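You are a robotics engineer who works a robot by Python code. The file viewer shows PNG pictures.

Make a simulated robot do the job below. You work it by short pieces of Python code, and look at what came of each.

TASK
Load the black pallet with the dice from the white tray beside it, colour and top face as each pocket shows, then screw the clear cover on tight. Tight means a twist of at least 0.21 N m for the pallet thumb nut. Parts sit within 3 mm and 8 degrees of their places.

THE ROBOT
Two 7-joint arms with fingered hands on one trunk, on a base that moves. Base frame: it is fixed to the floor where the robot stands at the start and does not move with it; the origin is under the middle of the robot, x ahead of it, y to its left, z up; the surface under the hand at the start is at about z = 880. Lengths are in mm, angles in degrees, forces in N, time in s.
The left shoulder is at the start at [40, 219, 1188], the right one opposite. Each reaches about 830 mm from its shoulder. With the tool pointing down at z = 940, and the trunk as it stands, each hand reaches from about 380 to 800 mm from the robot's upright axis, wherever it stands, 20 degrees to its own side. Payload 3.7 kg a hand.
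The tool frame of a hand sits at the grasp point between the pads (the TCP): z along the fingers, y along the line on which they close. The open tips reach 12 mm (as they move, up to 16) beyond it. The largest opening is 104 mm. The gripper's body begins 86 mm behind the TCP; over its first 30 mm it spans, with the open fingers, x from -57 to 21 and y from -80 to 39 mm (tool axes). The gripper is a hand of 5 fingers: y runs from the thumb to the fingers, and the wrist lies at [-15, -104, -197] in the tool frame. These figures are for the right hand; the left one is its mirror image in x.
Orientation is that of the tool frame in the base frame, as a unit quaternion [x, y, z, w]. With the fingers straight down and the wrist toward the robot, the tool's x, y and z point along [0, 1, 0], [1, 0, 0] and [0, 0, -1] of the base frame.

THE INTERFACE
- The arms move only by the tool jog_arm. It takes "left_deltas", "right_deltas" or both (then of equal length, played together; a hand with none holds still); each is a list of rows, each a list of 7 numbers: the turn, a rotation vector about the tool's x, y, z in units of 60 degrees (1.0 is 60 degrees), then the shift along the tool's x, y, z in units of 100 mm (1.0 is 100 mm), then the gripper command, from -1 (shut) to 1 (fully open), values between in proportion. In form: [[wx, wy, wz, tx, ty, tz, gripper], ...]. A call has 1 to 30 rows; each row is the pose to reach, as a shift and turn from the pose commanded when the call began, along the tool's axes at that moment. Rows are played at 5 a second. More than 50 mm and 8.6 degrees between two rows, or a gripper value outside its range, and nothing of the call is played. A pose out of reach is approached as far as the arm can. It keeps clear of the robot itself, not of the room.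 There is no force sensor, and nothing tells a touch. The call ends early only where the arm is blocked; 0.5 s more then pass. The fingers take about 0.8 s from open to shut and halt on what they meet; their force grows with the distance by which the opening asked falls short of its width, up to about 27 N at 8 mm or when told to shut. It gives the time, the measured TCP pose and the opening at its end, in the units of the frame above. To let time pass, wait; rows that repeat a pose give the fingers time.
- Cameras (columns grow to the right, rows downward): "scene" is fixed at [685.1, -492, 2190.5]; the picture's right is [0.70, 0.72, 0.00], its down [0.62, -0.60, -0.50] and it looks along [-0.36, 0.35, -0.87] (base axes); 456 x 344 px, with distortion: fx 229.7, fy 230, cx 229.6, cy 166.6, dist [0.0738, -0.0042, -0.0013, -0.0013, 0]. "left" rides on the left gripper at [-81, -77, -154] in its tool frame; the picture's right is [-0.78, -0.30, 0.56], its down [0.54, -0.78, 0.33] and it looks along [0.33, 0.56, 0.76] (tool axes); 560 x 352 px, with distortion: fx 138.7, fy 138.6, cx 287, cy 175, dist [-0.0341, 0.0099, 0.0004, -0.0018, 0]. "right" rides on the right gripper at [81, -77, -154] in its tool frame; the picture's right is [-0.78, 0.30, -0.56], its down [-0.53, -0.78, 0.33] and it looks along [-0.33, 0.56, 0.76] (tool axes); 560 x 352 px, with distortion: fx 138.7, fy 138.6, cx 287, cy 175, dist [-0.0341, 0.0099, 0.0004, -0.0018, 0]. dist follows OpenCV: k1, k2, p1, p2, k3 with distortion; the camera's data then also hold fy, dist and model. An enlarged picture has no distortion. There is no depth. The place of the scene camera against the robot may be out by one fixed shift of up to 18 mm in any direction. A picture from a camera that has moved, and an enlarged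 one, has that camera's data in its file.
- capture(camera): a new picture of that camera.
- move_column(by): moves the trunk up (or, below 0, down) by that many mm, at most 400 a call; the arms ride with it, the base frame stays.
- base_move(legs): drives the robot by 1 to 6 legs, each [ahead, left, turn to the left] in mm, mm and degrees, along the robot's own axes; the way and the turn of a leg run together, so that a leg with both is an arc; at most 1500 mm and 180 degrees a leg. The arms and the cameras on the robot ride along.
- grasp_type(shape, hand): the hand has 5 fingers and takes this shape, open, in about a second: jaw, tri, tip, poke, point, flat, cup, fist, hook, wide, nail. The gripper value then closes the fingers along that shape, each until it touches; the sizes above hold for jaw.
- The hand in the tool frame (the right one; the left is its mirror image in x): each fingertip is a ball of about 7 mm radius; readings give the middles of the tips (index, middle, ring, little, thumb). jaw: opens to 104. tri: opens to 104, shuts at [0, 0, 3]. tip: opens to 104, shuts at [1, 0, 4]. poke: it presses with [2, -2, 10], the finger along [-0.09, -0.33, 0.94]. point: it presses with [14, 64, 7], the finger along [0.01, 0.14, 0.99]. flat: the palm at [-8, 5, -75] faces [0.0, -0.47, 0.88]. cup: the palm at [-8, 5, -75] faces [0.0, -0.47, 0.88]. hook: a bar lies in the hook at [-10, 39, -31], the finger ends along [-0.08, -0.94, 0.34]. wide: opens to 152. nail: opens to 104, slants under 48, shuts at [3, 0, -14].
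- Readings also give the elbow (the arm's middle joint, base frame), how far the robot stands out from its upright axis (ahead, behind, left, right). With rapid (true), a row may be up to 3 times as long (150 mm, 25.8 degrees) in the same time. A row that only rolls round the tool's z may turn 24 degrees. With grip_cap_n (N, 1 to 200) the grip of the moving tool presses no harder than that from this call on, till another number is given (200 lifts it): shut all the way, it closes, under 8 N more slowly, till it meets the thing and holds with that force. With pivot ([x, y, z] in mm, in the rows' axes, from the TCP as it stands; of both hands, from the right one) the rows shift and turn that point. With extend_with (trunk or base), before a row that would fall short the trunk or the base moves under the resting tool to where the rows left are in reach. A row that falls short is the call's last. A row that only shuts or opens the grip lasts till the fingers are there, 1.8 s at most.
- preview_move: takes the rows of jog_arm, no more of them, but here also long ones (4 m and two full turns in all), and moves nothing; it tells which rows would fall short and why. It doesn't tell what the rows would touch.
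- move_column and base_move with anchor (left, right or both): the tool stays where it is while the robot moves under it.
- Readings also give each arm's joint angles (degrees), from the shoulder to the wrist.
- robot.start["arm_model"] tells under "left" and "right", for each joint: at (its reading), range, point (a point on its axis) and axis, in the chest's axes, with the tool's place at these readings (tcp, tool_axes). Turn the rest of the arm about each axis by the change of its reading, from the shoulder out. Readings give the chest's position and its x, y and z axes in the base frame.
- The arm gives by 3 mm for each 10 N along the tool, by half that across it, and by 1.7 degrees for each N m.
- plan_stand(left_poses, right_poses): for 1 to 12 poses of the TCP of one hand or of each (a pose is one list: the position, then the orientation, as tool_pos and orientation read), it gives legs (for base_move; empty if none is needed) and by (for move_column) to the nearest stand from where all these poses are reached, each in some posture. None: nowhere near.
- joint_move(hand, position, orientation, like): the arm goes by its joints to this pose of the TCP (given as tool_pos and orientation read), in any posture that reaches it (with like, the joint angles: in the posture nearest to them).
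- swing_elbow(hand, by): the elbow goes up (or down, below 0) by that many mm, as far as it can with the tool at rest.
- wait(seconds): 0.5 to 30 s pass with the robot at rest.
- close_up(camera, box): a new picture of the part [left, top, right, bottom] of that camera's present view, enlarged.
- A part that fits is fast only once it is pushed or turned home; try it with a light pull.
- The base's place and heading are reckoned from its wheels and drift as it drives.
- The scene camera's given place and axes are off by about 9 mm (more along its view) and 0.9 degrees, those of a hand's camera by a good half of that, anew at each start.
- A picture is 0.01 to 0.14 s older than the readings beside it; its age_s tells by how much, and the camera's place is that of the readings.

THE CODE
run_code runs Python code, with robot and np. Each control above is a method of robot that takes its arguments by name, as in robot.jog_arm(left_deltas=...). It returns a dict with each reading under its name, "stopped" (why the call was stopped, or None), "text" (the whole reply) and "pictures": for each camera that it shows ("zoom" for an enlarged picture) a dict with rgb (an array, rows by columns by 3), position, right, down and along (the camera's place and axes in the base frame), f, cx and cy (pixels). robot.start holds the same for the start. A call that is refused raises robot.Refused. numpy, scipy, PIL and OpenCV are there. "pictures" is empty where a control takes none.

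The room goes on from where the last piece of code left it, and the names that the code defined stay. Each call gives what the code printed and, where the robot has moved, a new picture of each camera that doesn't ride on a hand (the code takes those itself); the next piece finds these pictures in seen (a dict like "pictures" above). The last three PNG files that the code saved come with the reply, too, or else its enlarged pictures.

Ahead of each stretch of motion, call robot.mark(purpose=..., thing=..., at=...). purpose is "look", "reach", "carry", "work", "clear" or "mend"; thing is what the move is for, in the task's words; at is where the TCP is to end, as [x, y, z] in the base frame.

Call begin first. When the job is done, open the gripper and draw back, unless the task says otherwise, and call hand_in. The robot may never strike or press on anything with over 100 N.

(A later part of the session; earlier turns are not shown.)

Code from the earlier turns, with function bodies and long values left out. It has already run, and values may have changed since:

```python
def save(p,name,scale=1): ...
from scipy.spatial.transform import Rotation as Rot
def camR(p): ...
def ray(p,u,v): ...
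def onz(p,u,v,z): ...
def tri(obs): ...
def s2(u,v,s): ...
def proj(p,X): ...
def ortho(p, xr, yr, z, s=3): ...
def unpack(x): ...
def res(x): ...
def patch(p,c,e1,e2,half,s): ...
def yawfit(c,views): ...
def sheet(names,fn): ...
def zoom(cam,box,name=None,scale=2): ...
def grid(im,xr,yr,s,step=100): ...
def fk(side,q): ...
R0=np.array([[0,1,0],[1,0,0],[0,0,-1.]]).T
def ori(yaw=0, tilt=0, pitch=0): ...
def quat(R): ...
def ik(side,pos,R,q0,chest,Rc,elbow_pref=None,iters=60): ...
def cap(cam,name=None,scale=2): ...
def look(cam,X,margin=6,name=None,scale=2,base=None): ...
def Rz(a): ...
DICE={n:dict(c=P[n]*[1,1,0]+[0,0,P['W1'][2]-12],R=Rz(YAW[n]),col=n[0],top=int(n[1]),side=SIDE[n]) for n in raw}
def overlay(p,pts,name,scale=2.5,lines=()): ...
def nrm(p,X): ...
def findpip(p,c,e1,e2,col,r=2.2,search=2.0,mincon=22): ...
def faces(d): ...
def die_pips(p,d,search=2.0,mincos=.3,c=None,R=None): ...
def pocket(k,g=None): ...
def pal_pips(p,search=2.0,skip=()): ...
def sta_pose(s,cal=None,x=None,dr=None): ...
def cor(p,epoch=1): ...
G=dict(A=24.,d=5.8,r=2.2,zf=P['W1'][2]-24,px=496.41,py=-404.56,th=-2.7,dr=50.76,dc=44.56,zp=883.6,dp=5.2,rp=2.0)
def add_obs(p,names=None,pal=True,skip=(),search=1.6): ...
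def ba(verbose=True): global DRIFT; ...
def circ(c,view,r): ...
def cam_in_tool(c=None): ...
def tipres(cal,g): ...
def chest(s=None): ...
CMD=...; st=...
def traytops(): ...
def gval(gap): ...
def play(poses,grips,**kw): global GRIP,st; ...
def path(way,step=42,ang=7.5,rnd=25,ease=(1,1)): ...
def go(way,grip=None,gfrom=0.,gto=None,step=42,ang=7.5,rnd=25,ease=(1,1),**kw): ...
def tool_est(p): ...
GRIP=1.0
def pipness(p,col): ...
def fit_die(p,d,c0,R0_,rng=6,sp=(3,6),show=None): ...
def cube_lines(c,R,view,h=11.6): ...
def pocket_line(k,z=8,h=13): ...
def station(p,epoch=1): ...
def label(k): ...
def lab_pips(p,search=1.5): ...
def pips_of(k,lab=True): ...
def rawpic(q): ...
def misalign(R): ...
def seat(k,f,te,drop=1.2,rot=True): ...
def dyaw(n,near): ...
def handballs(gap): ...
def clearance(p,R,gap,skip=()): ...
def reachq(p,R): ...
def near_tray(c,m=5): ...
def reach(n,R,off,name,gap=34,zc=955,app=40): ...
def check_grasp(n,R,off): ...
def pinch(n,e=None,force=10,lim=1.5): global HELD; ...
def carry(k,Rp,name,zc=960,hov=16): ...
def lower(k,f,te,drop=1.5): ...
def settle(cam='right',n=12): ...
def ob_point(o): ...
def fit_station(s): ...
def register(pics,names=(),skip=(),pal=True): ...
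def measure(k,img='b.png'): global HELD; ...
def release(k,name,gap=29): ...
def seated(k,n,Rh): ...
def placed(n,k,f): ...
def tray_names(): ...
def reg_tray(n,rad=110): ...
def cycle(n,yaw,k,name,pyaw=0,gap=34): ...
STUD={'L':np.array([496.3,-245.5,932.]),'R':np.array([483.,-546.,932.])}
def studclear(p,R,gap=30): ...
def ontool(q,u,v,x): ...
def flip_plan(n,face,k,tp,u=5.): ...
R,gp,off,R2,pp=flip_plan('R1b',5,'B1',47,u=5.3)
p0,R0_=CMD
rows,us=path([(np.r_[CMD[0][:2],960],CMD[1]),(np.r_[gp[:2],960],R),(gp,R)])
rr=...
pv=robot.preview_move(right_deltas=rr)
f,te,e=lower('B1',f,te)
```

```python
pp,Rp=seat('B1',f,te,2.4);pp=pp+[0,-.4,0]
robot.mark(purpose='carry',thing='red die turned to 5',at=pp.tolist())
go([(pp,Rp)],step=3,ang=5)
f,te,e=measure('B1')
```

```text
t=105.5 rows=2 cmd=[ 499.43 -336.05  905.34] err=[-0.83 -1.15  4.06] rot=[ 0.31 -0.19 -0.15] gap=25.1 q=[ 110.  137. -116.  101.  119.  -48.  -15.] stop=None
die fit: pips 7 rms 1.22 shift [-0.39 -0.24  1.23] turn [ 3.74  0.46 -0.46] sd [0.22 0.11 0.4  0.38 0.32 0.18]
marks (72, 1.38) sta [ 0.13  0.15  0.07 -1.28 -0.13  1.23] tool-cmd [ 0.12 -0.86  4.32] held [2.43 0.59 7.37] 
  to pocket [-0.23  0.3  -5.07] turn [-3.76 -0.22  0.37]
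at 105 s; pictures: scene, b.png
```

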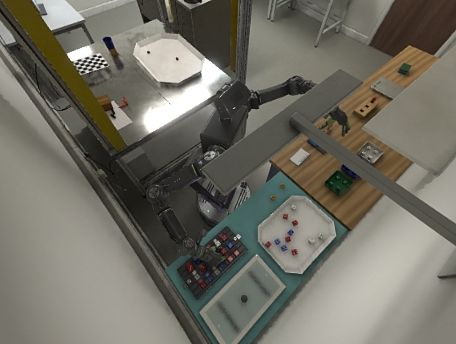

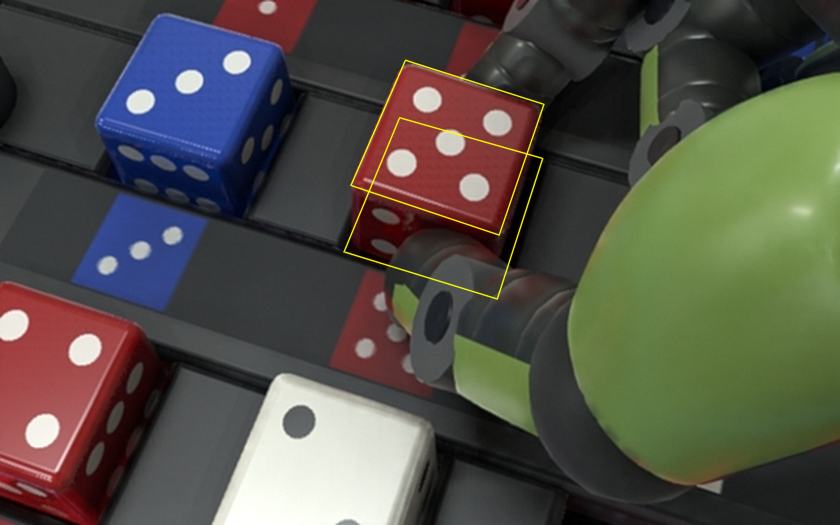

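```python
print(st['right_fingertips'])
pp,Rp=seat('B1',f,te,7.0);pp=pp+[0,-.3,2.8]
robot.mark(purpose='mend',thing='red die turned to 5',at=pp.tolist())
go([(pp,Rp)],step=6,ang=5)
f,te,e=measure('B1');print(st['right_fingertips'])
```

```text
[[0.5, 17.1, 2.9], [-9.0, -1.9, -59.6], [-24.7, -5.2, -65.4], [-37.4, -6.2, -71.2], [1.3, -17.3, 1.4]]
t=106.1 rows=1 cmd=[ 499.22 -335.75  910.47] err=[-1.02 -0.25  0.93] rot=[ 0.34  0.07 -0.02] gap=23.4 q=[ 107.  137. -114.  103.  116.  -46.  -13.] stop=None
die fit: pips 7 rms 0.83 shift [-0.11 -0.3  -1.76] turn [-4.49 -2.27  1.78] sd [0.19 0.08 0.37 0.31 0.28 0.17]
marks (59, 0.72) sta [ 0.08  0.08  0.02 -0.44 -1.31 -0.41] tool-cmd [ 0.03 -0.19  0.96] held [1.24 0.4  8.69] 
  to pocket [ 0.22 -0.08 -4.68] turn [ 4.41  1.99 -1.79]
[[0.5, 17.1, 2.9], [-9.0, -1.9, -59.6], [-24.7, -5.2, -65.4], [-37.4, -6.2, -71.2], [-0.3, -17.6, 1.4]]
at 106 s; pictures: scene, b.png
```

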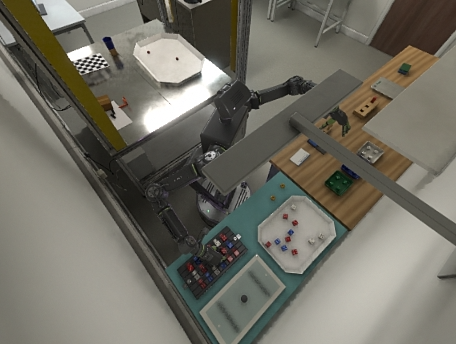

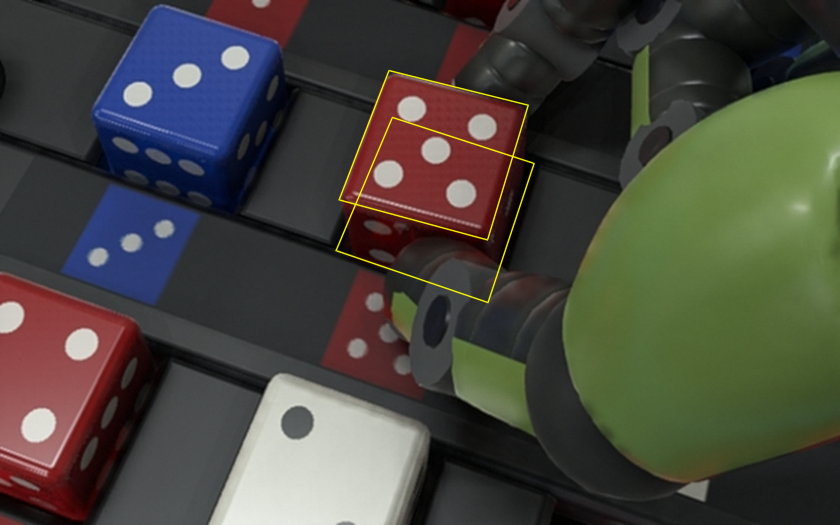

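```python
Rm=Rot.from_rotvec(Rot.from_matrix(misalign(f[1])).as_rotvec()*[.7,.7,.7]).as_matrix()
newt=pocket('B1')+[0,-.1,12+2.2]-Rm@(f[0]-te)
pp,Rp=CMD[0]+(newt-te),Rm@CMD[1]
robot.mark(purpose='carry',thing='red die turned to 5',at=pp.tolist())
go([(pp,Rp)],step=2,ang=3)
f,te,e=measure('B1');print(st['right_fingertips'])
```

```text
t=106.8 rows=2 cmd=[ 499.47 -336.26  907.69] err=[-0.07 -0.54  1.41] rot=[-0.08  0.09  0.11] gap=23.4 q=[ 108.  136. -115.  102.  118.  -47.  -13.] stop=None
die fit: pips 7 rms 0.68 shift [-0.01  0.47  0.22] turn [-2.82  0.84  1.17] sd [0.17 0.09 0.35 0.29 0.26 0.16]
marks (65, 0.85) sta [-0.01 -0.1   0.22 -0.89  0.31 -0.4 ] tool-cmd [ 0.17 -0.24  2.29] held [1.75 0.38 8.78] 
  to pocket [-0.11 -0.28 -3.69] turn [ 4.63 -0.15 -2.01]
[[1.5, 16.3, 3.5], [-9.0, -1.9, -59.6], [-24.7, -5.2, -65.4], [-37.4, -6.2, -71.2], [-0.1, -17.7, 2.2]]
at 107 s; pictures: scene, b.png
```

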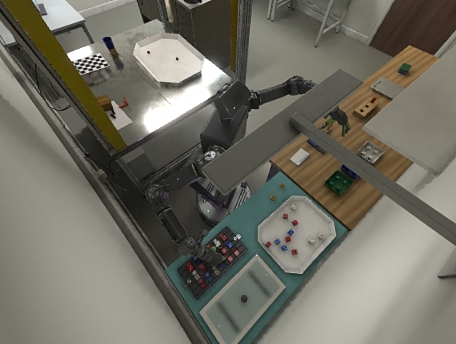

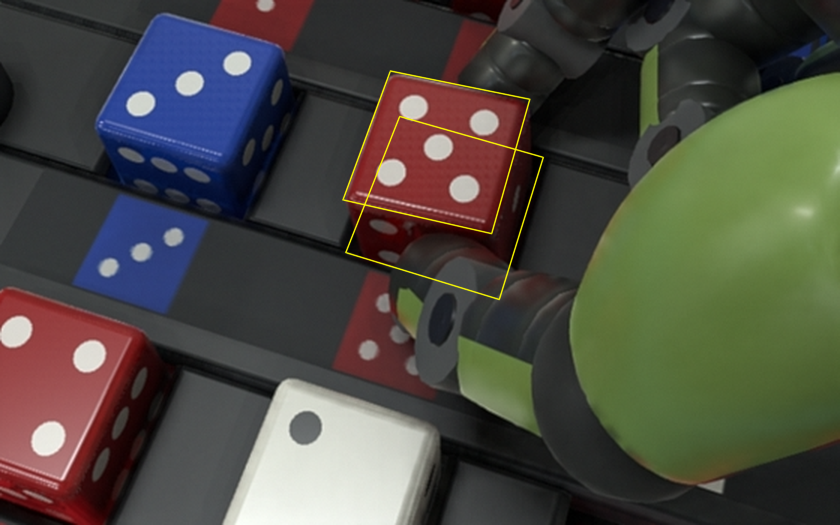

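```python
release('B1','red die turned to 5',gap=28);ba(False)
```

```text
t=107.5 rows=1 cmd=[ 499.47 -336.26  907.69] err=[ 0.43 -0.64  0.91] rot=[-0.16  0.17  0.14] gap=28.4 q=[ 108.  136. -115.  101.  118.  -47.  -13.] stop=None
[1.2, 19.9, 4.5] [1.0, -17.8, 1.7]
die fit: pips 6 rms 0.17 shift [1.11 0.34 2.55] turn [-5.44  3.9   0.31] sd [0.25 0.12 0.42 0.38 0.37 0.16]
marks (64, 1.78) seated off [-1.11 -0.34 -2.55] turn [ 5.44 -3.9  -0.31]
Traceback (most recent call last):
  File "code47", line 2, in <module>
    release('B1','red die turned to 5',gap=28);ba(False)
    ~~~~~~~^^^^^^^^^^^^^^^^^^^^^^^^^^^^^^^^^^^
AssertionError: not seated
at 108 s; pictures: scene, c.png
```

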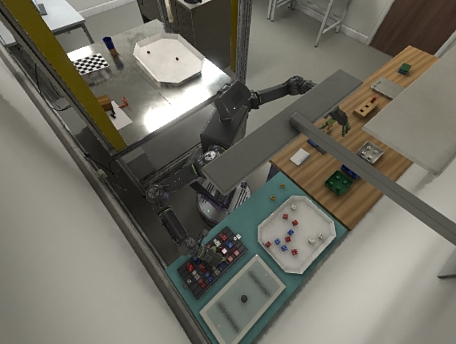

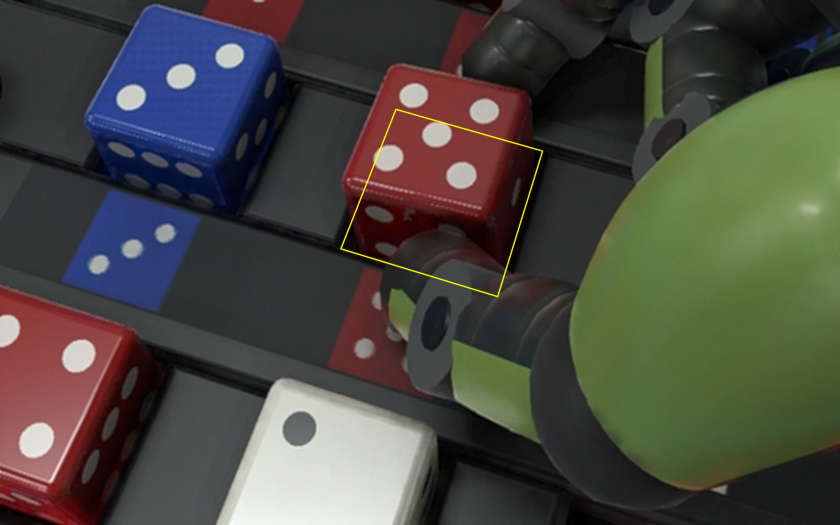

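```python
b=settle();print(robot.preview_move(right_deltas=[[0,0,0,0,0,0,GRIP]])['text'])
look('right',[pocket('B1')+[0,0,12],label('B1'),pocket('A1')+[0,0,24]],12,base=b,name='a.png')
look('scene',[pocket('B1'),pocket('A1'),pocket('C1')],4,name='b.png',scale=2.5)
```

```text
every row is in reach
right fingertips at the last pose, as now bent (base frame): [[520.0, -334.0, 906.0], [494.0, -378.0, 951.0], [491.0, -394.0, 947.0], [489.0, -407.0, 945.0], [482.0, -334.0, 906.0]]
at 108 s; pictures: scene, a.png, b.png
```

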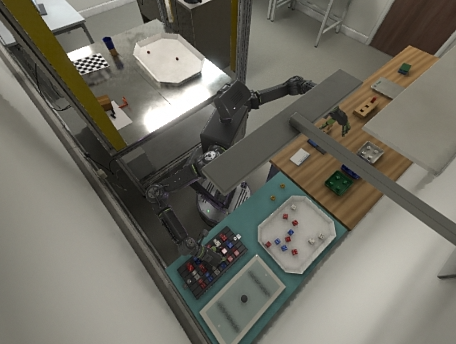

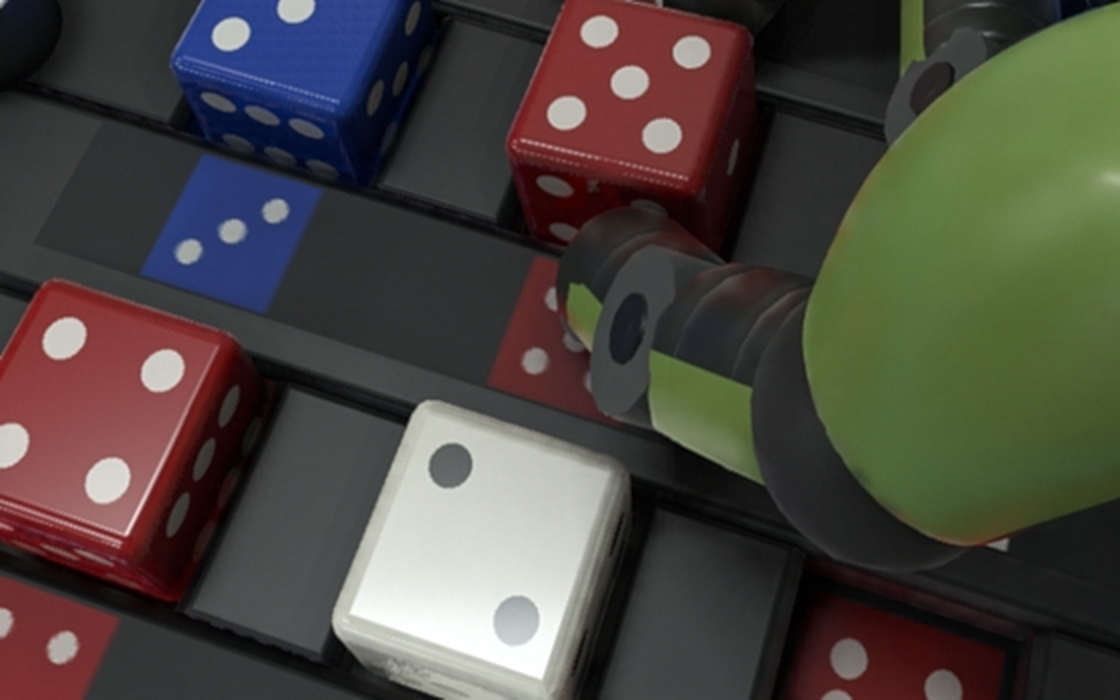

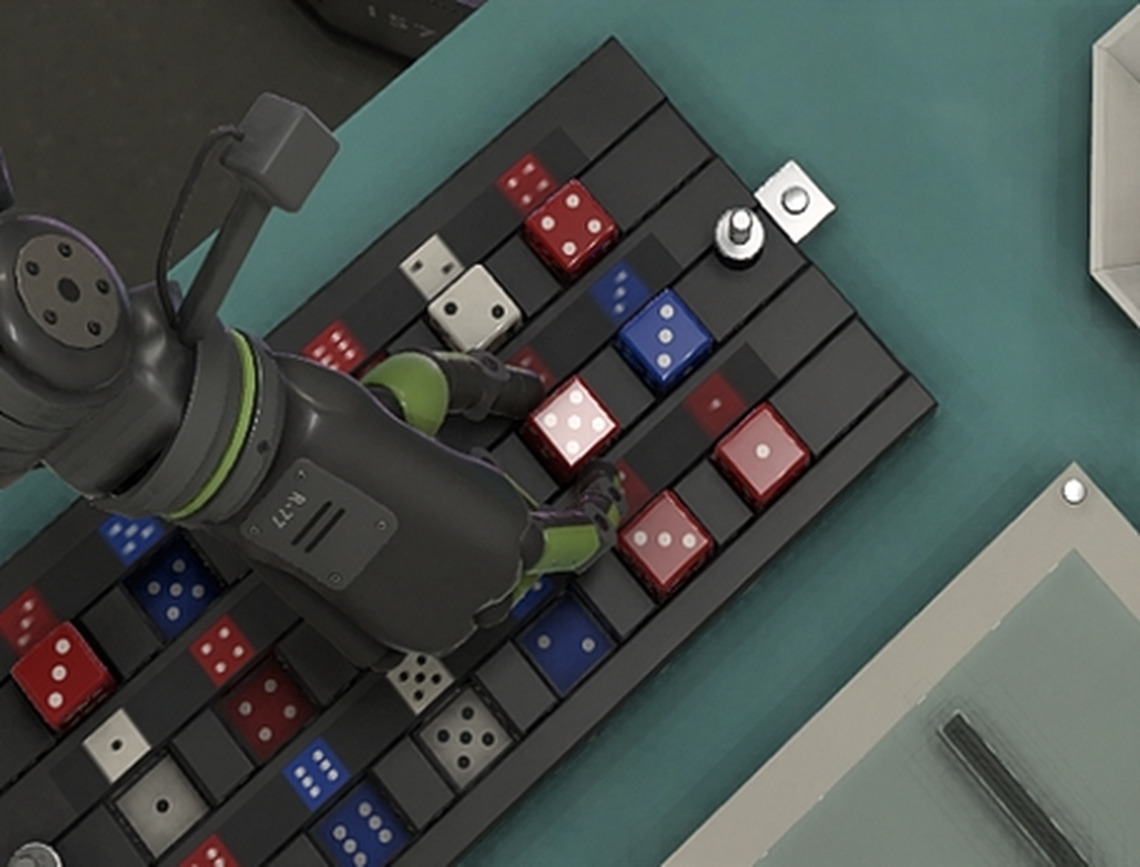

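```python
release('B1','red die turned to 5',gap=33);ba(False)
```

```text
t=108.4 rows=1 cmd=[ 499.47 -336.26  907.69] err=[ 1.83 -1.74  1.91] rot=[-0.08  0.09  0.11] gap=32.0 q=[ 108.  136. -115.  101.  118.  -47.  -13.] stop=None
[1.4, 21.2, 4.1] [2.0, -21.0, 1.8]
die fit: pips 6 rms 0.12 shift [ 0.52 -0.65 -0.04] turn [0.15 0.08 0.13] sd [0.25 0.12 0.41 0.46 0.44 0.17]
marks (61, 0.82) seated off [-0.52  0.65  0.04] turn [-0.15 -0.08 -0.13]
R1b in B1 shows R 5 wanted R5
at 108 s; pictures: scene, c.png
```

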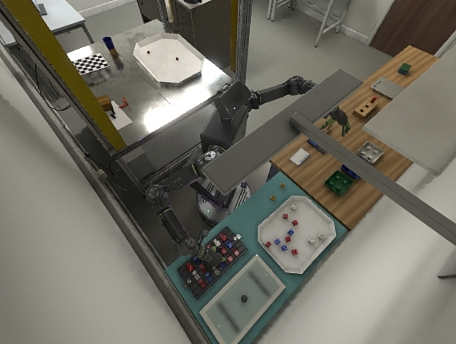

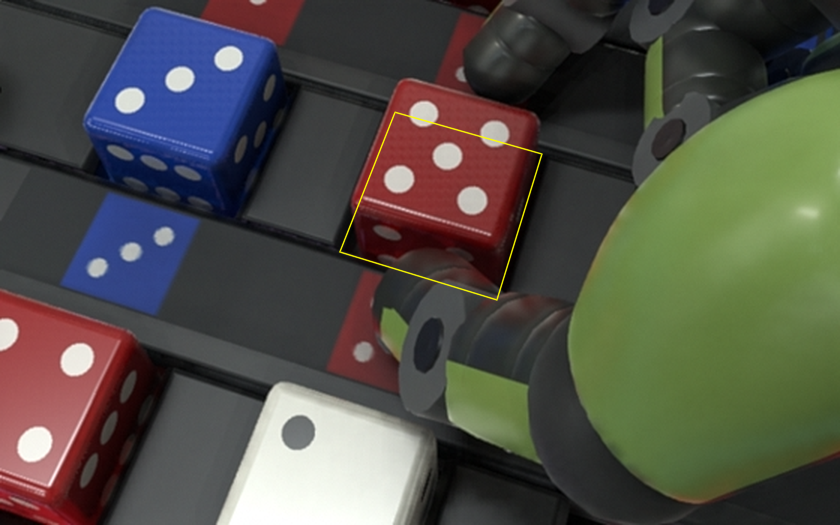

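```python
def flip_plan(n,face,k,tp,uo=3.,un=6.8):
    d=DICE[n];nn=[d['R'][:,kk]*s for kk,s,val in faces(d) if val==face][0]
    yaw=np.degrees(np.arctan2(nn[1],nn[0]))-90
    R=ori(yaw,tp);tipc=d['c']+un*nn+[0,0,uo];gp=tipc-R@[0,-.6,3.3]
    off=R.T@(d['c']-gp);R2=ori(G['th'],tp-90);pp=pocket(k)+[0,0,13.5]-R2@off
    return R,gp,off,R2,pp
def reachdz(p,R,dz):
    c,Rc=chest();q,e,pts=ik('right',p,R,st['right_joint angles'],c+[0,0,dz],Rc);return np.round(q),round(e,1),np.round(pts[3])
for n,face,k in(('W2b',6,'B2'),('B3a',2,'C2'),('R3b',6,'A2')):
    R,gp,off,R2,pp=flip_plan(n,face,k,44)
    print(n,off,clearance(gp,R,33,[n]),clearance(pp,R2,32,[n]))
    for dz in(0,-60,-110): print('  ',dz,reachdz(gp,R,dz),reachdz(gp+[0,0,55],R,dz)[:2],reachdz(pp,R2,dz))
R,gp,off,R2,pp=flip_plan('W2b',6,'B2',44)
def preview(way):
    p0,R0_=CMD;rows,us=path(way)
    rr=[[float(v) for v in np.r_[np.degrees(Rot.from_matrix(R0_.T@Rr).as_rotvec())/60,R0_.T@(p-p0)/100,GRIP]] for p,Rr in rows]
    return len(rr),robot.preview_move(right_deltas=rr)['text']
print(preview([(np.r_[CMD[0][:2],960],CMD[1]),(np.r_[gp[:2],960],R),(gp,R)]))
```

```text
W2b [-2.81 -0.6  10.18] ([(16.1, 'W5'), (63.9, 'R3b')], 900.4, 914.3) ([(26.9, 'R3c'), (28.3, 'R1b')], 909.7, 899.1)
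   0 (array([ 77.,  -4., -89.,   6.,  31., -80.,  40.]), np.float64(9.8), array([ 452.,   51., 1119.])) (array([ 81.,   0., -82.,  15.,  25., -87.,  37.]), np.float64(0.0)) (array([ 125.,  136., -115.,   82.,  120.,  -68.,  -17.]), np.float64(0.0), array([ 127., -395., 1057.]))
   -60 (array([ 82.,   1., -82.,  17.,  25., -88.,  37.]), np.float64(0.0), array([ 469.,   30., 1085.])) (array([ 87.,   5., -85.,  24.,  30., -94.,  36.]), np.float64(0.0)) (array([ 120.,  135., -106.,   87.,  120.,  -71.,  -10.]), np.float64(0.0), array([ 123., -402., 1017.]))
   -110 (array([ 87.,   4., -85.,  23.,  30., -94.,  36.]), np.float64(0.0), array([ 479.,   14., 1061.])) (array([ 92.,   4., -86.,  23.,  32., -96.,  32.]), np.float64(0.0)) (array([118., 133., -98.,  89., 120., -75.,  -3.]), np.float64(0.0), array([ 126., -407.,  979.]))
B3a [-2.81 -0.6  10.18] ([(12.0, 'R3b'), (17.8, 'R6')], 900.4, 914.3) ([(29.0, 'R3a'), (29.1, 'R1b')], 909.7, 899.1)
   0 (array([  85.,   30., -108.,   84.,   42., -101.,   67.]), np.float64(0.0), array([ 503., -127., 1157.])) (array([  95.,   31., -112.,   88.,   49., -102.,   66.]), np.float64(0.0)) (array([ 132.,  129., -120.,   75.,  118.,  -67.,  -16.]), np.float64(0.0), array([ 175., -400., 1055.]))
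   -60 (array([  96.,   31., -112.,   88.,   50., -102.,   66.]), np.float64(0.0), array([ 504., -131., 1147.])) (array([ 104.,   31., -115.,   89.,   56., -103.,   64.]), np.float64(0.0)) (array([ 125.,  127., -110.,   79.,  120.,  -69.,  -10.]), np.float64(0.0), array([ 170., -411., 1022.]))
   -110 (array([ 104.,   31., -115.,   89.,   56., -103.,   64.]), np.float64(0.0), array([ 499., -133., 1136.])) (array([ 112.,   30., -117.,   89.,   61., -103.,   60.]), np.float64(0.0)) (array([ 121.,  125., -102.,   81.,  120.,  -73.,   -4.]), np.float64(0.0), array([ 171., -416.,  989.]))
R3b [-2.81 -0.6  10.18] ([(20.1, 'W1'), (27.8, 'R6')], 900.4, 914.3) ([(21.2, 'R3c'), (28.9, 'W2a')], 909.7, 899.1)
   0 (array([  85.,   10., -112.,   52.,   60., -107.,   73.]), np.float64(0.0), array([ 488.,  -14., 1153.])) (array([  94.,   11., -117.,   57.,   68., -108.,   73.]), np.float64(0.0)) (array([ 118.,  143., -112.,   89.,  124.,  -67.,  -20.]), np.float64(0.0), array([  81., -386., 1069.]))
   -60 (array([  95.,   11., -117.,   57.,   68., -109.,   73.]), np.float64(0.0), array([ 491.,  -20., 1144.])) (array([ 102.,   11., -120.,   59.,   74., -110.,   71.]), np.float64(0.0)) (array([ 116.,  142., -102.,   93.,  122.,  -72.,  -12.]), np.float64(0.0), array([  78., -390., 1020.]))
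   -110 (array([ 101.,   11., -120.,   59.,   73., -110.,   71.]), np.float64(0.0), array([ 488.,  -22., 1131.])) (array([ 108.,   10., -122.,   59.,   77., -111.,   67.]), np.float64(0.0)) (array([116., 141., -94.,  95., 121., -78.,  -4.]), np.float64(0.0), array([  84., -393.,  972.]))
(16, 'right hand would fall short: row 16 (row 16: the arm is stretched; short by 7.0 mm and 0.0 degrees; the last pose is in reach with the trunk moved by -50.0 mm; with extend_with the robot looks for a place from which the rows are in reach)\nright fingertips at the last pose, as now bent (base frame): [[808.0, 52.0, 898.0], [792.0, 92.0, 950.0], [788.0, 85.0, 966.0], [786.0, 81.0, 978.0], [767.0, 61.0, 899.0]]')
at 108 s; pictures: scene
```

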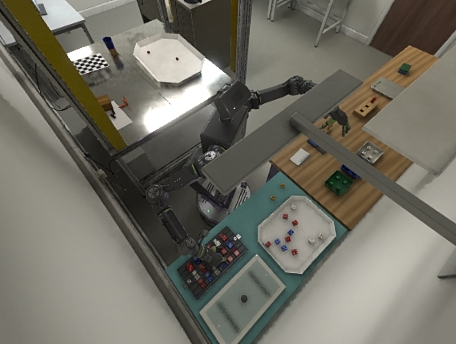

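```python
way=[(np.r_[CMD[0][:2],965],CMD[1]),(gp+[0,0,95],R)]
print(preview(way))
robot.mark(purpose='reach',thing='white die to be turned to 6',at=gp.tolist())
go(way,grip=gval(34),gfrom=1.0,gto=1.6)
st=robot.move_column(by=-72);print(st['text'])
CMD[0]=CMD[0]+[0,0,-72];print(np.array(st['right_tool_pos'])-CMD[0])
print(reg_tray('W2b'));b=cap('right','b.png');te,Re=tool_est(b);print(te-CMD[0],np.degrees(Rot.from_matrix(Re@CMD[1].T).as_rotvec()))
```

```text
(15, 'every row is in reach\nright fingertips at the last pose, as now bent (base frame): [[808.0, 52.0, 993.0], [792.0, 92.0, 1045.0], [788.0, 85.0, 1061.0], [786.0, 81.0, 1073.0], [767.0, 60.0, 994.0]]')
t=112.7 rows=15 cmd=[788.03  57.9  996.3 ] err=[ 1.87 -1.9   2.3 ] rot=[0.09 0.13 0.16] gap=34.6 q=[ 88.   8. -96.  30.  40. -94.  41.] stop=None
time: 114.2
left_tool_pos: [494.4, 479.2, 1132.1]
left_orientation: [0.543, 0.84, -0.001, 0.0]
left_finger_gap: 103.8
left_shape: jaw
left_fingertips: [[-5.9, 58.0, 3.5], [10.7, 59.0, 4.2], [27.9, 59.6, -0.1], [43.0, 56.7, -19.4], [-0.2, -59.5, 2.1]]
left_joint angles: [103.3, 38.5, -68.1, 88.6, 71.3, -95.7, 45.7]
left_elbow: [163.3, 561.2, 1182.1]
right_tool_pos: [790.0, 55.6, 927.7]
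right_orientation: [0.708, 0.599, -0.286, 0.242]
right_finger_gap: 34.6
right_shape: tip
right_fingertips: [[0.7, 24.5, 3.7], [-9.4, -4.9, -46.8], [-24.6, -7.1, -56.0], [-36.3, -7.2, -61.4], [0.1, -25.4, 2.3]]
right_joint angles: [88.8, 7.2, -98.3, 28.8, 42.6, -93.4, 40.8]
right_elbow: [487.0, 2.4, 1105.9]
trunk travel left (down, up): [-353.0, 118.0]
robot x, y, heading: [63.5, 70.8, 24.2]
stands out: [728.0, 371.0, 479.0, 340.0]
chest position: [66.3, 76.5, 1115.6]
chest axes: [[0.9119, 0.4105, -0.003], [-0.4105, 0.9119, -0.0005], [0.0025, 0.0017, 1.0]]
[ 1.97 -2.3   3.4 ]
(41, 0.89)
[ 2.75 -1.02  2.39] [-0.04  0.19  0.04]
at 114 s; pictures: scene, b.png
```

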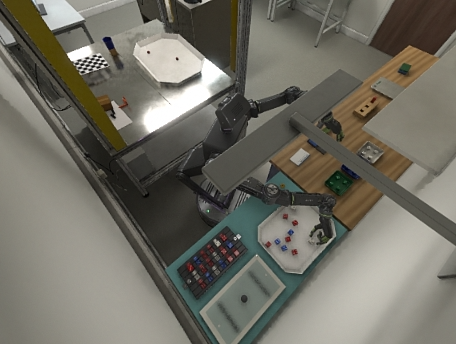

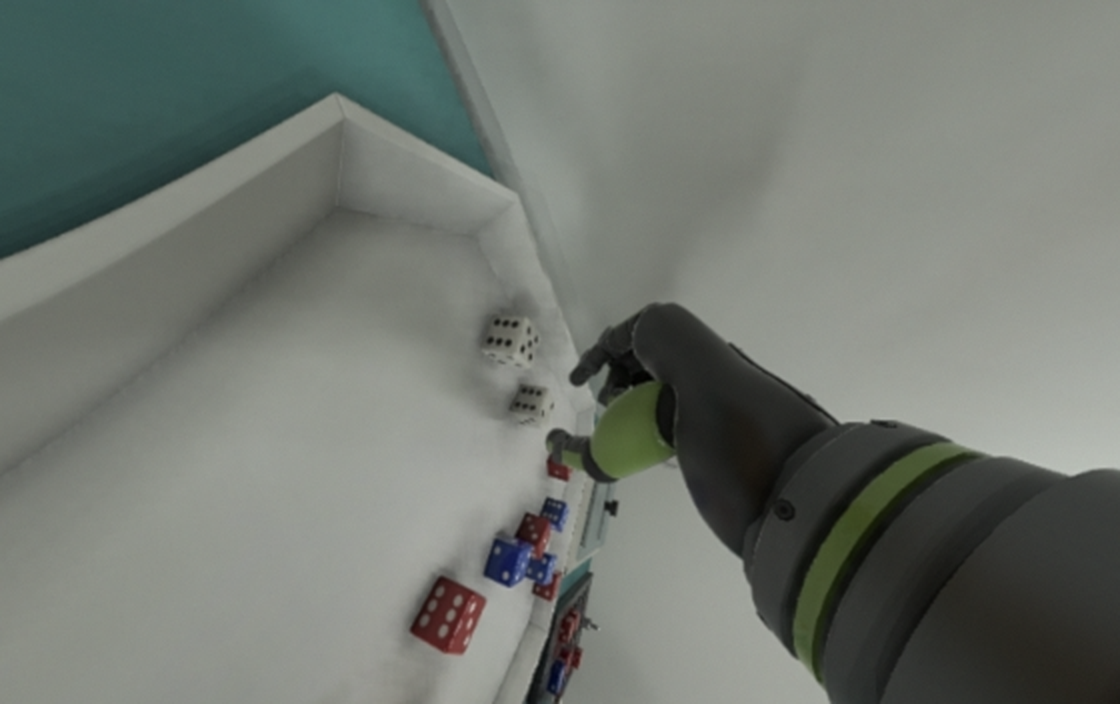

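```python
side2=zoom('right',[280,225,330,285],'b.png')
R,gp,off,R2,pp=flip_plan('W2b',6,'B2',44)
go([(CMD[0]+(gp-te),R)],step=15)
print(reg_tray('W2b'));e=check_grasp('W2b',R,off)
```

```text
t=115.1 rows=3 cmd=[785.28  58.91 898.91] err=[ 2.32 -1.71  1.79] rot=[ 0.08  0.   -0.14] gap=34.6 q=[ 86.   7. -98.  29.  42. -92.  43.] stop=None
(38, 0.8)
die fit: pips 10 rms 0.58 shift [-0.03  0.16  0.11] turn [0.04 0.08 0.1 ] sd [0.09 0.29 0.1  0.21 0.12 0.2 ]
tool-cmd [ 2.64 -2.06  0.74] die off aim (tool axes) [-0.34 -0.11 -2.09] turn [-0.01  0.25 -0.02]
at 115 s; pictures: scene, b.png, a.png
```

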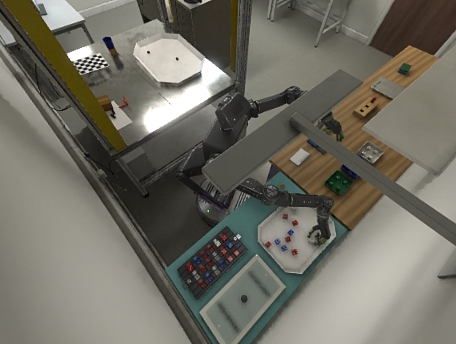

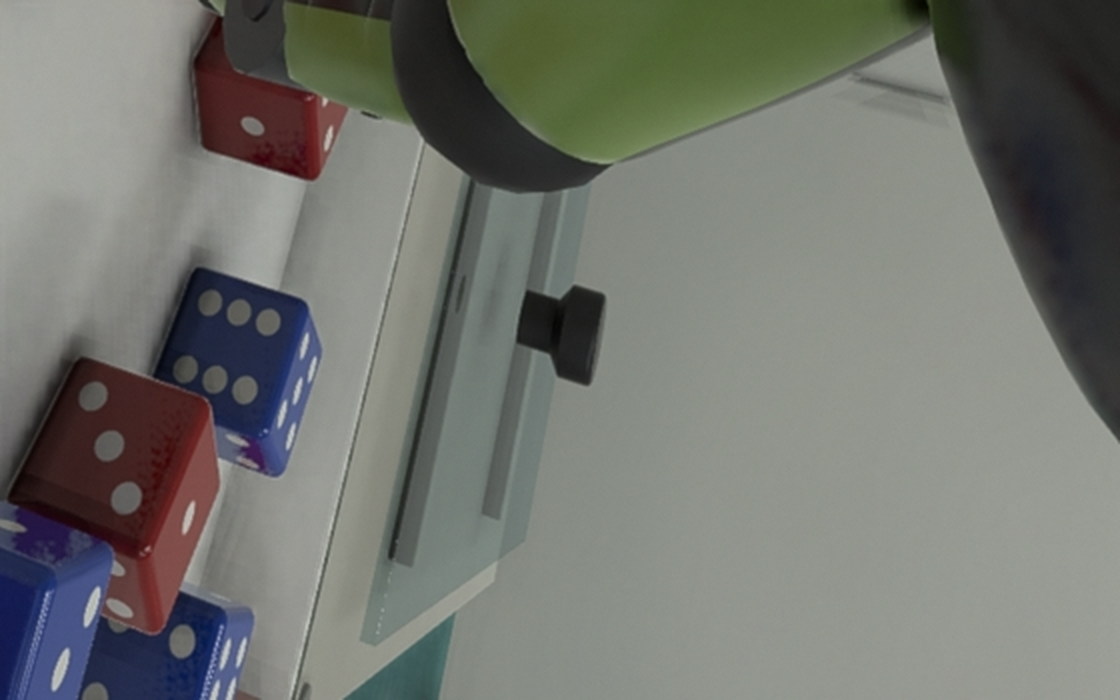

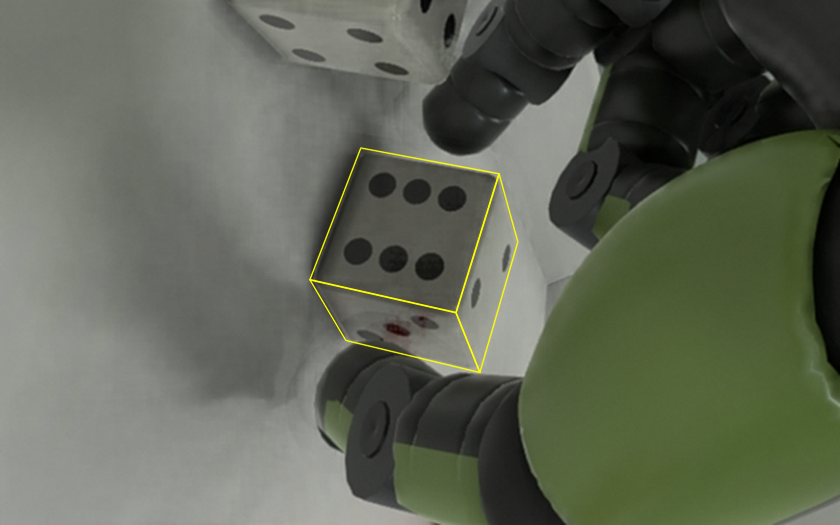

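```python
pinch('W2b',e,force=8)
f,te,e=carry('B2',R2,'white die turned to 6',zc=962,hov=14)
print(st['right_fingertips'],Rot.from_matrix(R0.T@Rz(-G['th'])@CMD[1]).as_euler('xyz',degrees=True))
```

```text
t=116.4 rows=2 cmd=[785.38  60.12 900.66] err=[ 1.82 -1.82  0.74] rot=[ 0.   -0.    0.05] gap=22.0 q=[ 86.   6. -98.  28.  42. -92.  42.] stop=None
die fit: pips 8 rms 0.37 shift [ 1.79  1.4  -0.01] turn [ 0.42  0.05 -1.96] sd [0.12 0.36 0.13 0.23 0.13 0.22]
held at [-3.54  0.33 10.66] [0.3, 17.9, 3.8] [-0.4, -17.5, 2.7]
clear ([(27.0, 'R3c'), (27.4, 'R1b')], 911.8, 901.1) (array([ 120.,  136., -104.,   88.,  121.,  -72.,  -11.]), np.float64(0.0), array([ 121., -397., 1005.]))
t=120.7 rows=16 cmd=[ 497.65 -379.24  924.23] err=[ 2.55 -2.06  3.67] rot=[-0.12  0.32 -0.1 ] gap=21.4 q=[ 112.  134. -101.   89.  126.  -68.  -11.] stop=None
die fit: pips 8 rms 0.17 shift [ 0.27 -0.5  -0.29] turn [-0.39 -1.78  2.  ] sd [0.2  0.12 0.35 0.24 0.24 0.14]
marks (112, 0.65) sta [-0.01 -0.01  0.03  0.4   0.12 -0.4 ] tool-cmd [ 2.07 -1.85  3.53] held [-4.1   0.62 10.53] 
  to pocket [ -2.3    2.37 -17.22] turn [ 0.55  1.57 -2.01]
[[1.2, 17.2, 3.9], [-7.8, -1.9, -59.8], [-25.0, -4.3, -65.9], [-36.3, -6.3, -71.1], [-0.7, -17.0, 2.8]] [-2.97 45.57 -2.24]
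at 121 s; pictures: scene, b.png
```

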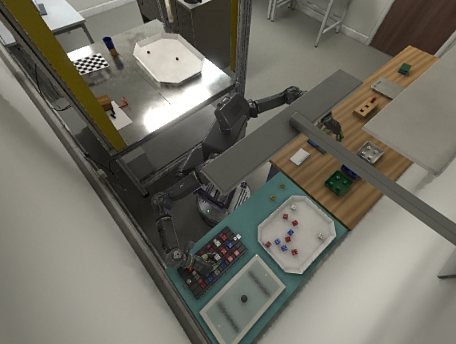

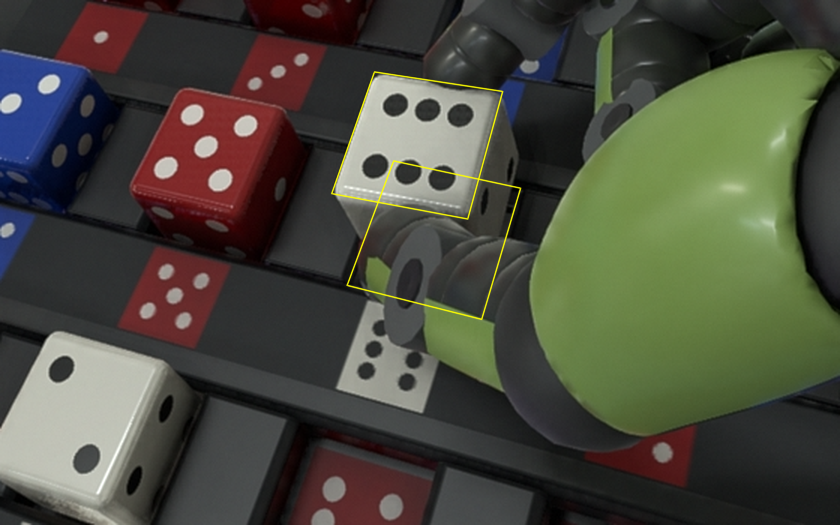

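```python
CMD[0]=CMD[0]+[2,-1.8,2.0]
f,te,e=lower('B2',f,te,drop=2.0);print(st['right_fingertips'])
```

```text
t=121.8 rows=3 cmd=[ 497.47 -378.73  910.99] err=[ 0.43 -1.47  2.11] rot=[ 0.11 -0.    0.16] gap=21.6 q=[ 113.  135. -103.   90.  126.  -66.  -10.] stop=None
die fit: pips 6 rms 0.17 shift [-0.25  0.7   1.57] turn [ 6.36  1.13 -1.06] sd [0.31 0.2  0.48 0.45 0.43 0.16]
marks (98, 0.76) sta [-0.01  0.05  0.03  0.19  0.67 -0.13] tool-cmd [ 0.81 -1.05  2.55] held [-2.49  0.34  9.93] 
  to pocket [-0.55  0.26 -4.61] turn [-6.63 -0.78  0.95]
[[1.2, 17.2, 3.9], [-7.8, -1.9, -59.8], [-25.0, -4.3, -65.9], [-36.3, -6.3, -71.1], [0.2, -17.2, 3.2]]
at 122 s; pictures: scene, b.png
```

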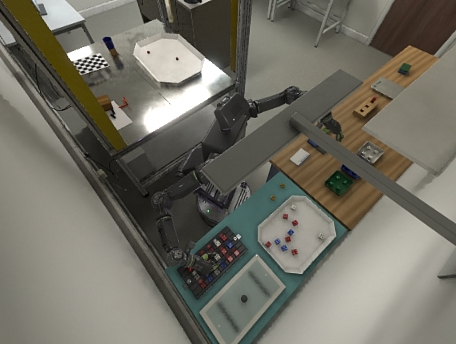

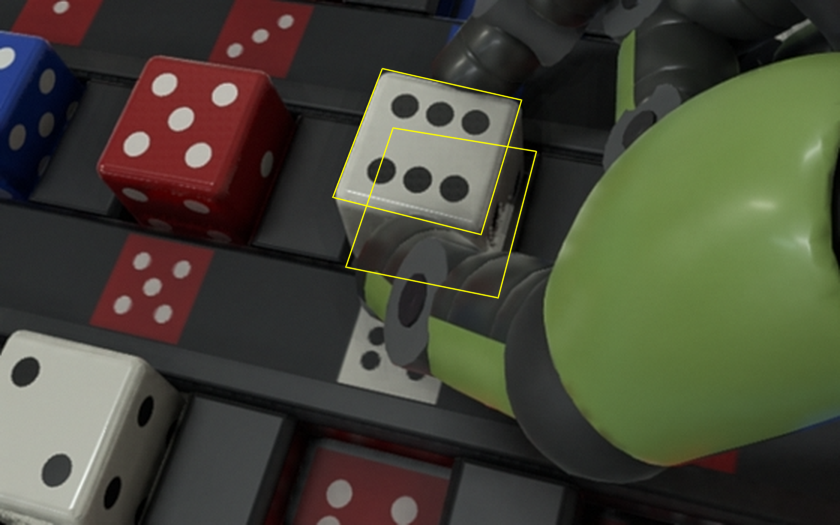

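```python
Rm=Rot.from_rotvec(Rot.from_matrix(misalign(f[1])).as_rotvec()*[.5,.7,.7]).as_matrix()
newt=pocket('B2')+[0,-.6,12+6.0]-Rm@(f[0]-te)
pp,Rp=CMD[0]+(newt-te)+[0,0,1.0],Rm@CMD[1]
robot.mark(purpose='mend',thing='white die turned to 6',at=pp.tolist())
go([(pp,Rp)],step=6,ang=5)
f,te,e=measure('B2');print(st['right_fingertips'])
```

```text
t=122.5 rows=1 cmd=[ 496.9  -378.57  913.67] err=[0.2  0.97 1.03] rot=[ 0.13 -0.11 -0.14] gap=21.6 q=[ 111.  136. -102.   92.  124.  -65.   -9.] stop=None
die fit: pips 6 rms 0.22 shift [ 0.09 -0.51 -0.5 ] turn [-4.47  0.45 -0.1 ] sd [0.31 0.18 0.49 0.43 0.41 0.16]
marks (96, 0.54) sta [ 0.16  0.    0.    0.37 -1.19 -0.51] tool-cmd [1.22 0.98 2.3 ] held [-3.21  0.45  9.95] 
  to pocket [-0.53 -0.94 -6.26] turn [ 1.01 -0.65  0.74]
[[1.2, 17.2, 3.9], [-7.8, -1.9, -59.8], [-25.0, -4.3, -65.9], [-36.3, -6.3, -71.1], [0.2, -17.2, 3.2]]
at 122 s; pictures: scene, b.png
```

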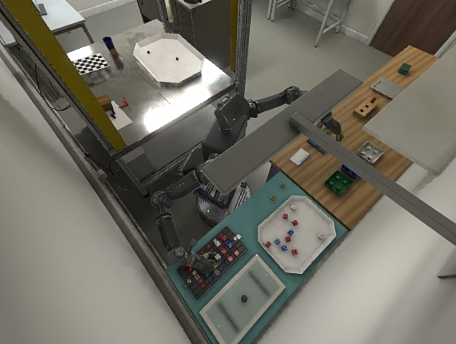

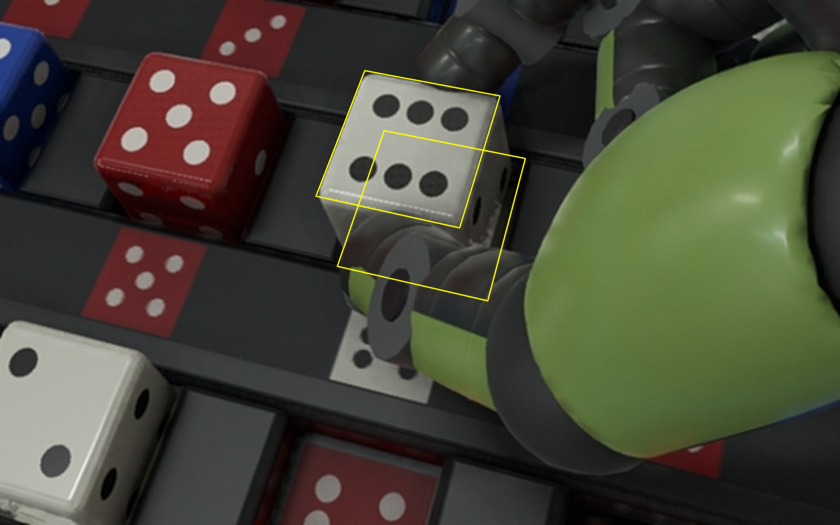

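```python
pp=CMD[0]+[-.5,-.7,-3.6];Rp=Rz(.6)@CMD[1]
robot.mark(purpose='carry',thing='white die turned to 6',at=pp.tolist())
go([(CMD[0]+[-.5,-.7,-.8],Rp),(pp,Rp)],step=2,rnd=0,ease=(0,0))
f,te,e=measure('B2');print(st['right_fingertips'])
```

```text
t=123.3 rows=2 cmd=[ 496.4  -379.27  910.07] err=[ 1.3  -0.43  0.83] rot=[0.24 0.15 0.15] gap=21.7 q=[ 112.  135. -103.   92.  124.  -65.  -11.] stop=None
die fit: pips 7 rms 0.18 shift [ 0.07 -0.08 -0.53] turn [-1.92 -0.44 -0.11] sd [0.25 0.16 0.42 0.39 0.37 0.15]
marks (96, 0.75) sta [-0.06  0.08 -0.02 -1.12  0.33 -0.57] tool-cmd [1.26 1.59 0.9 ] held [-3.63  0.52 10.29] 
  to pocket [-0.07 -0.78 -0.73] turn [ 2.95 -0.28  0.08]
[[1.2, 17.2, 3.9], [-7.8, -1.9, -59.8], [-25.0, -4.3, -65.9], [-36.3, -6.3, -71.1], [0.2, -17.2, 3.2]]
at 123 s; pictures: scene, b.png
```

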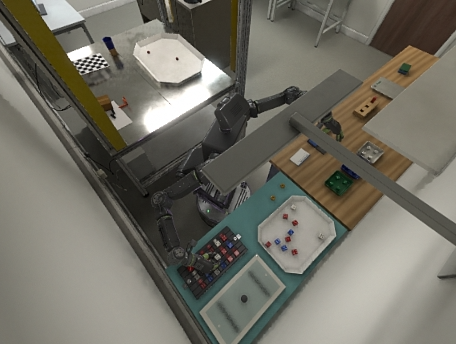

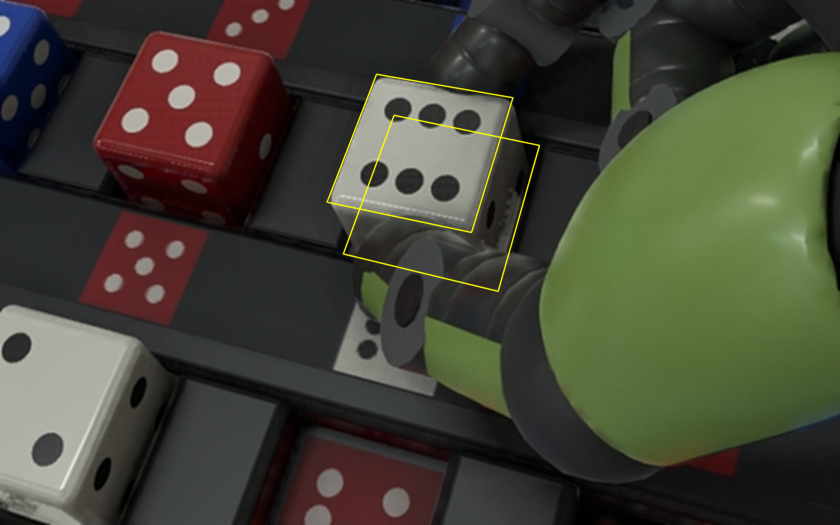

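```python
release('B2','white die turned to 6',gap=33);ba(False)
CMD[0]=CMD[0]+[.6,.5,.6]
R,gp,off,R2,pp=flip_plan('B3a',2,'C2',45)
pv=preview([(np.r_[CMD[0][:2],962],CMD[1]),(np.r_[gp[:2],962],R),(gp,R)]);print(pv)
assert 'every row' in pv[1]
e=reach('B3a',R,off,'blue die to be turned to 2',gap=34,zc=962)
print(reg_tray('B3a'));e=check_grasp('B3a',R,off)
```

```text
t=124.8 rows=1 cmd=[ 496.4  -379.27  910.07] err=[ 1.2  -0.63  0.83] rot=[ 0.31  0.13 -0.03] gap=32.8 q=[ 112.  135. -103.   91.  124.  -65.  -11.] stop=None
[-0.4, 22.9, 3.8] [-0.1, -24.3, 2.8]
die fit: pips 8 rms 0.34 shift [-0.25  0.48 -0.36] turn [ 0.46 -0.03  0.15] sd [0.19 0.12 0.33 0.32 0.3  0.14]
marks (97, 0.89) seated off [ 0.25 -0.48  0.36] turn [-0.46  0.03 -0.15]
W2b in B2 shows W 6 wanted W6
(16, 'every row is in reach\nright fingertips at the last pose, as now bent (base frame): [[705.0, 11.0, 898.0], [677.0, 42.0, 940.0], [673.0, 36.0, 958.0], [673.0, 32.0, 970.0], [658.0, 11.0, 898.0]]')
clear ([(11.3, 'R3b'), (16.9, 'R6')], 900.4, 914.2) (array([  97.,   31., -114.,   88.,   51., -103.,   65.]), np.float64(0.0), array([ 504., -128., 1145.]))
t=129.1 rows=16 cmd=[682.24  13.34 901.41] err=[-1.84 -0.54 -1.41] rot=[-0.    0.24 -0.16] gap=34.9 q=[  92.   33. -106.   90.   46. -107.   63.] stop=None
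die fit: pips 10 rms 0.46 shift [-0.2   1.09  0.8 ] turn [-0.02  0.15 -0.01] sd [0.18 0.45 0.13 0.17 0.16 0.17]
tool-cmd [-1.05  0.38 -1.12] die off aim (tool axes) [-0.87  0.89 -1.84] turn [-0.03  0.28 -0.07]
(59, 0.71)
die fit: pips 10 rms 0.44 shift [-0.29  0.59  0.17] turn [-0.08  0.13 -0.02] sd [0.18 0.45 0.13 0.17 0.16 0.17]
tool-cmd [-1.21 -0.07 -1.7 ] die off aim (tool axes) [-0.86  0.95 -1.77] turn [-0.07  0.25 -0.05]
at 129 s; pictures: scene, c.png, a.png
```

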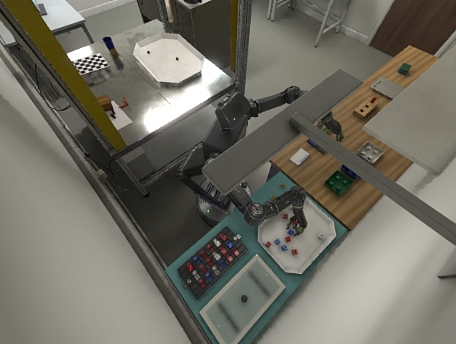

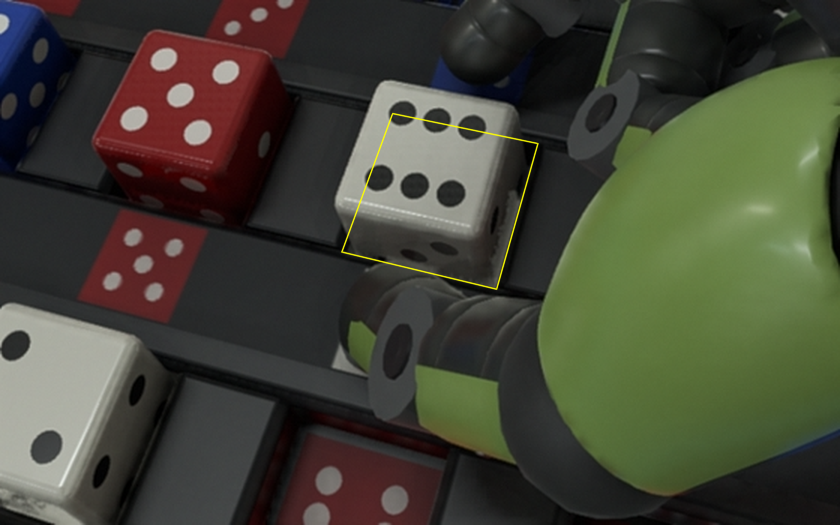

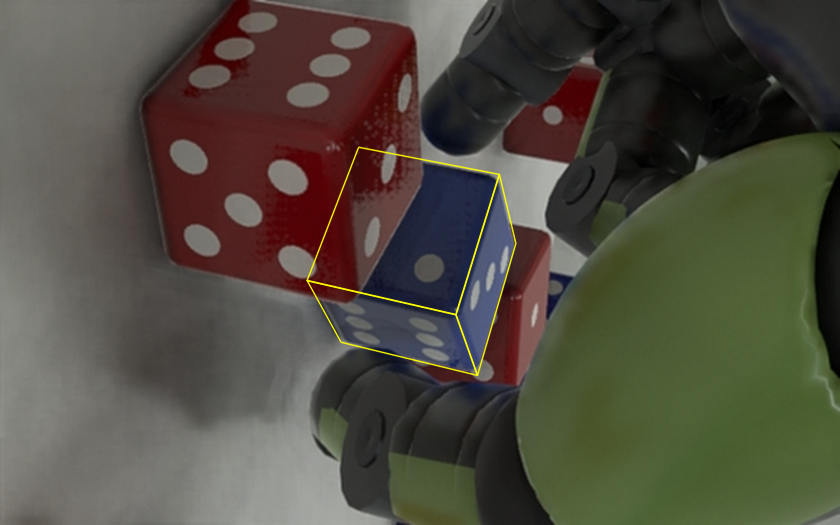

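```python
def mouth(k,f,te,h=8.0):
    pp,Rp=seat(k,f,te,h)
    go([(np.r_[pp[:2],pp[2]+(CMD[0][2]-pp[2])*.5],Rp),(pp,Rp)],step=5,rnd=0,ease=(0,0))
    return measure(k)
def down(k,f,te,drop=2.0):
    pp,Rp=seat(k,f,te,drop)
    go([(np.r_[pp[:2],pp[2]+(CMD[0][2]-pp[2])*.75],Rp),(pp,Rp)],step=3,rnd=0,ease=(0,0))
    return measure(k)
pinch('B3a',e,force=8)
f,te,e=carry('C2',R2,'blue die turned to 2',zc=962,hov=14)
f,te,e=mouth('C2',f,te)
f,te,e=down('C2',f,te)
```

```text
t=130.8 rows=2 cmd=[683.18  14.   903.27] err=[-1.38  0.2  -2.37] rot=[-0.    0.24 -0.16] gap=21.1 q=[  92.   32. -106.   89.   46. -107.   63.] stop=None
too few pips 1
Traceback (most recent call last):
  File "code58", line 10, in <module>
    pinch('B3a',e,force=8)
    ~~~~~^^^^^^^^^^^^^^^^^
TypeError: 'NoneType' object is not subscriptable
at 131 s; pictures: scene, 359_zoom.png
```

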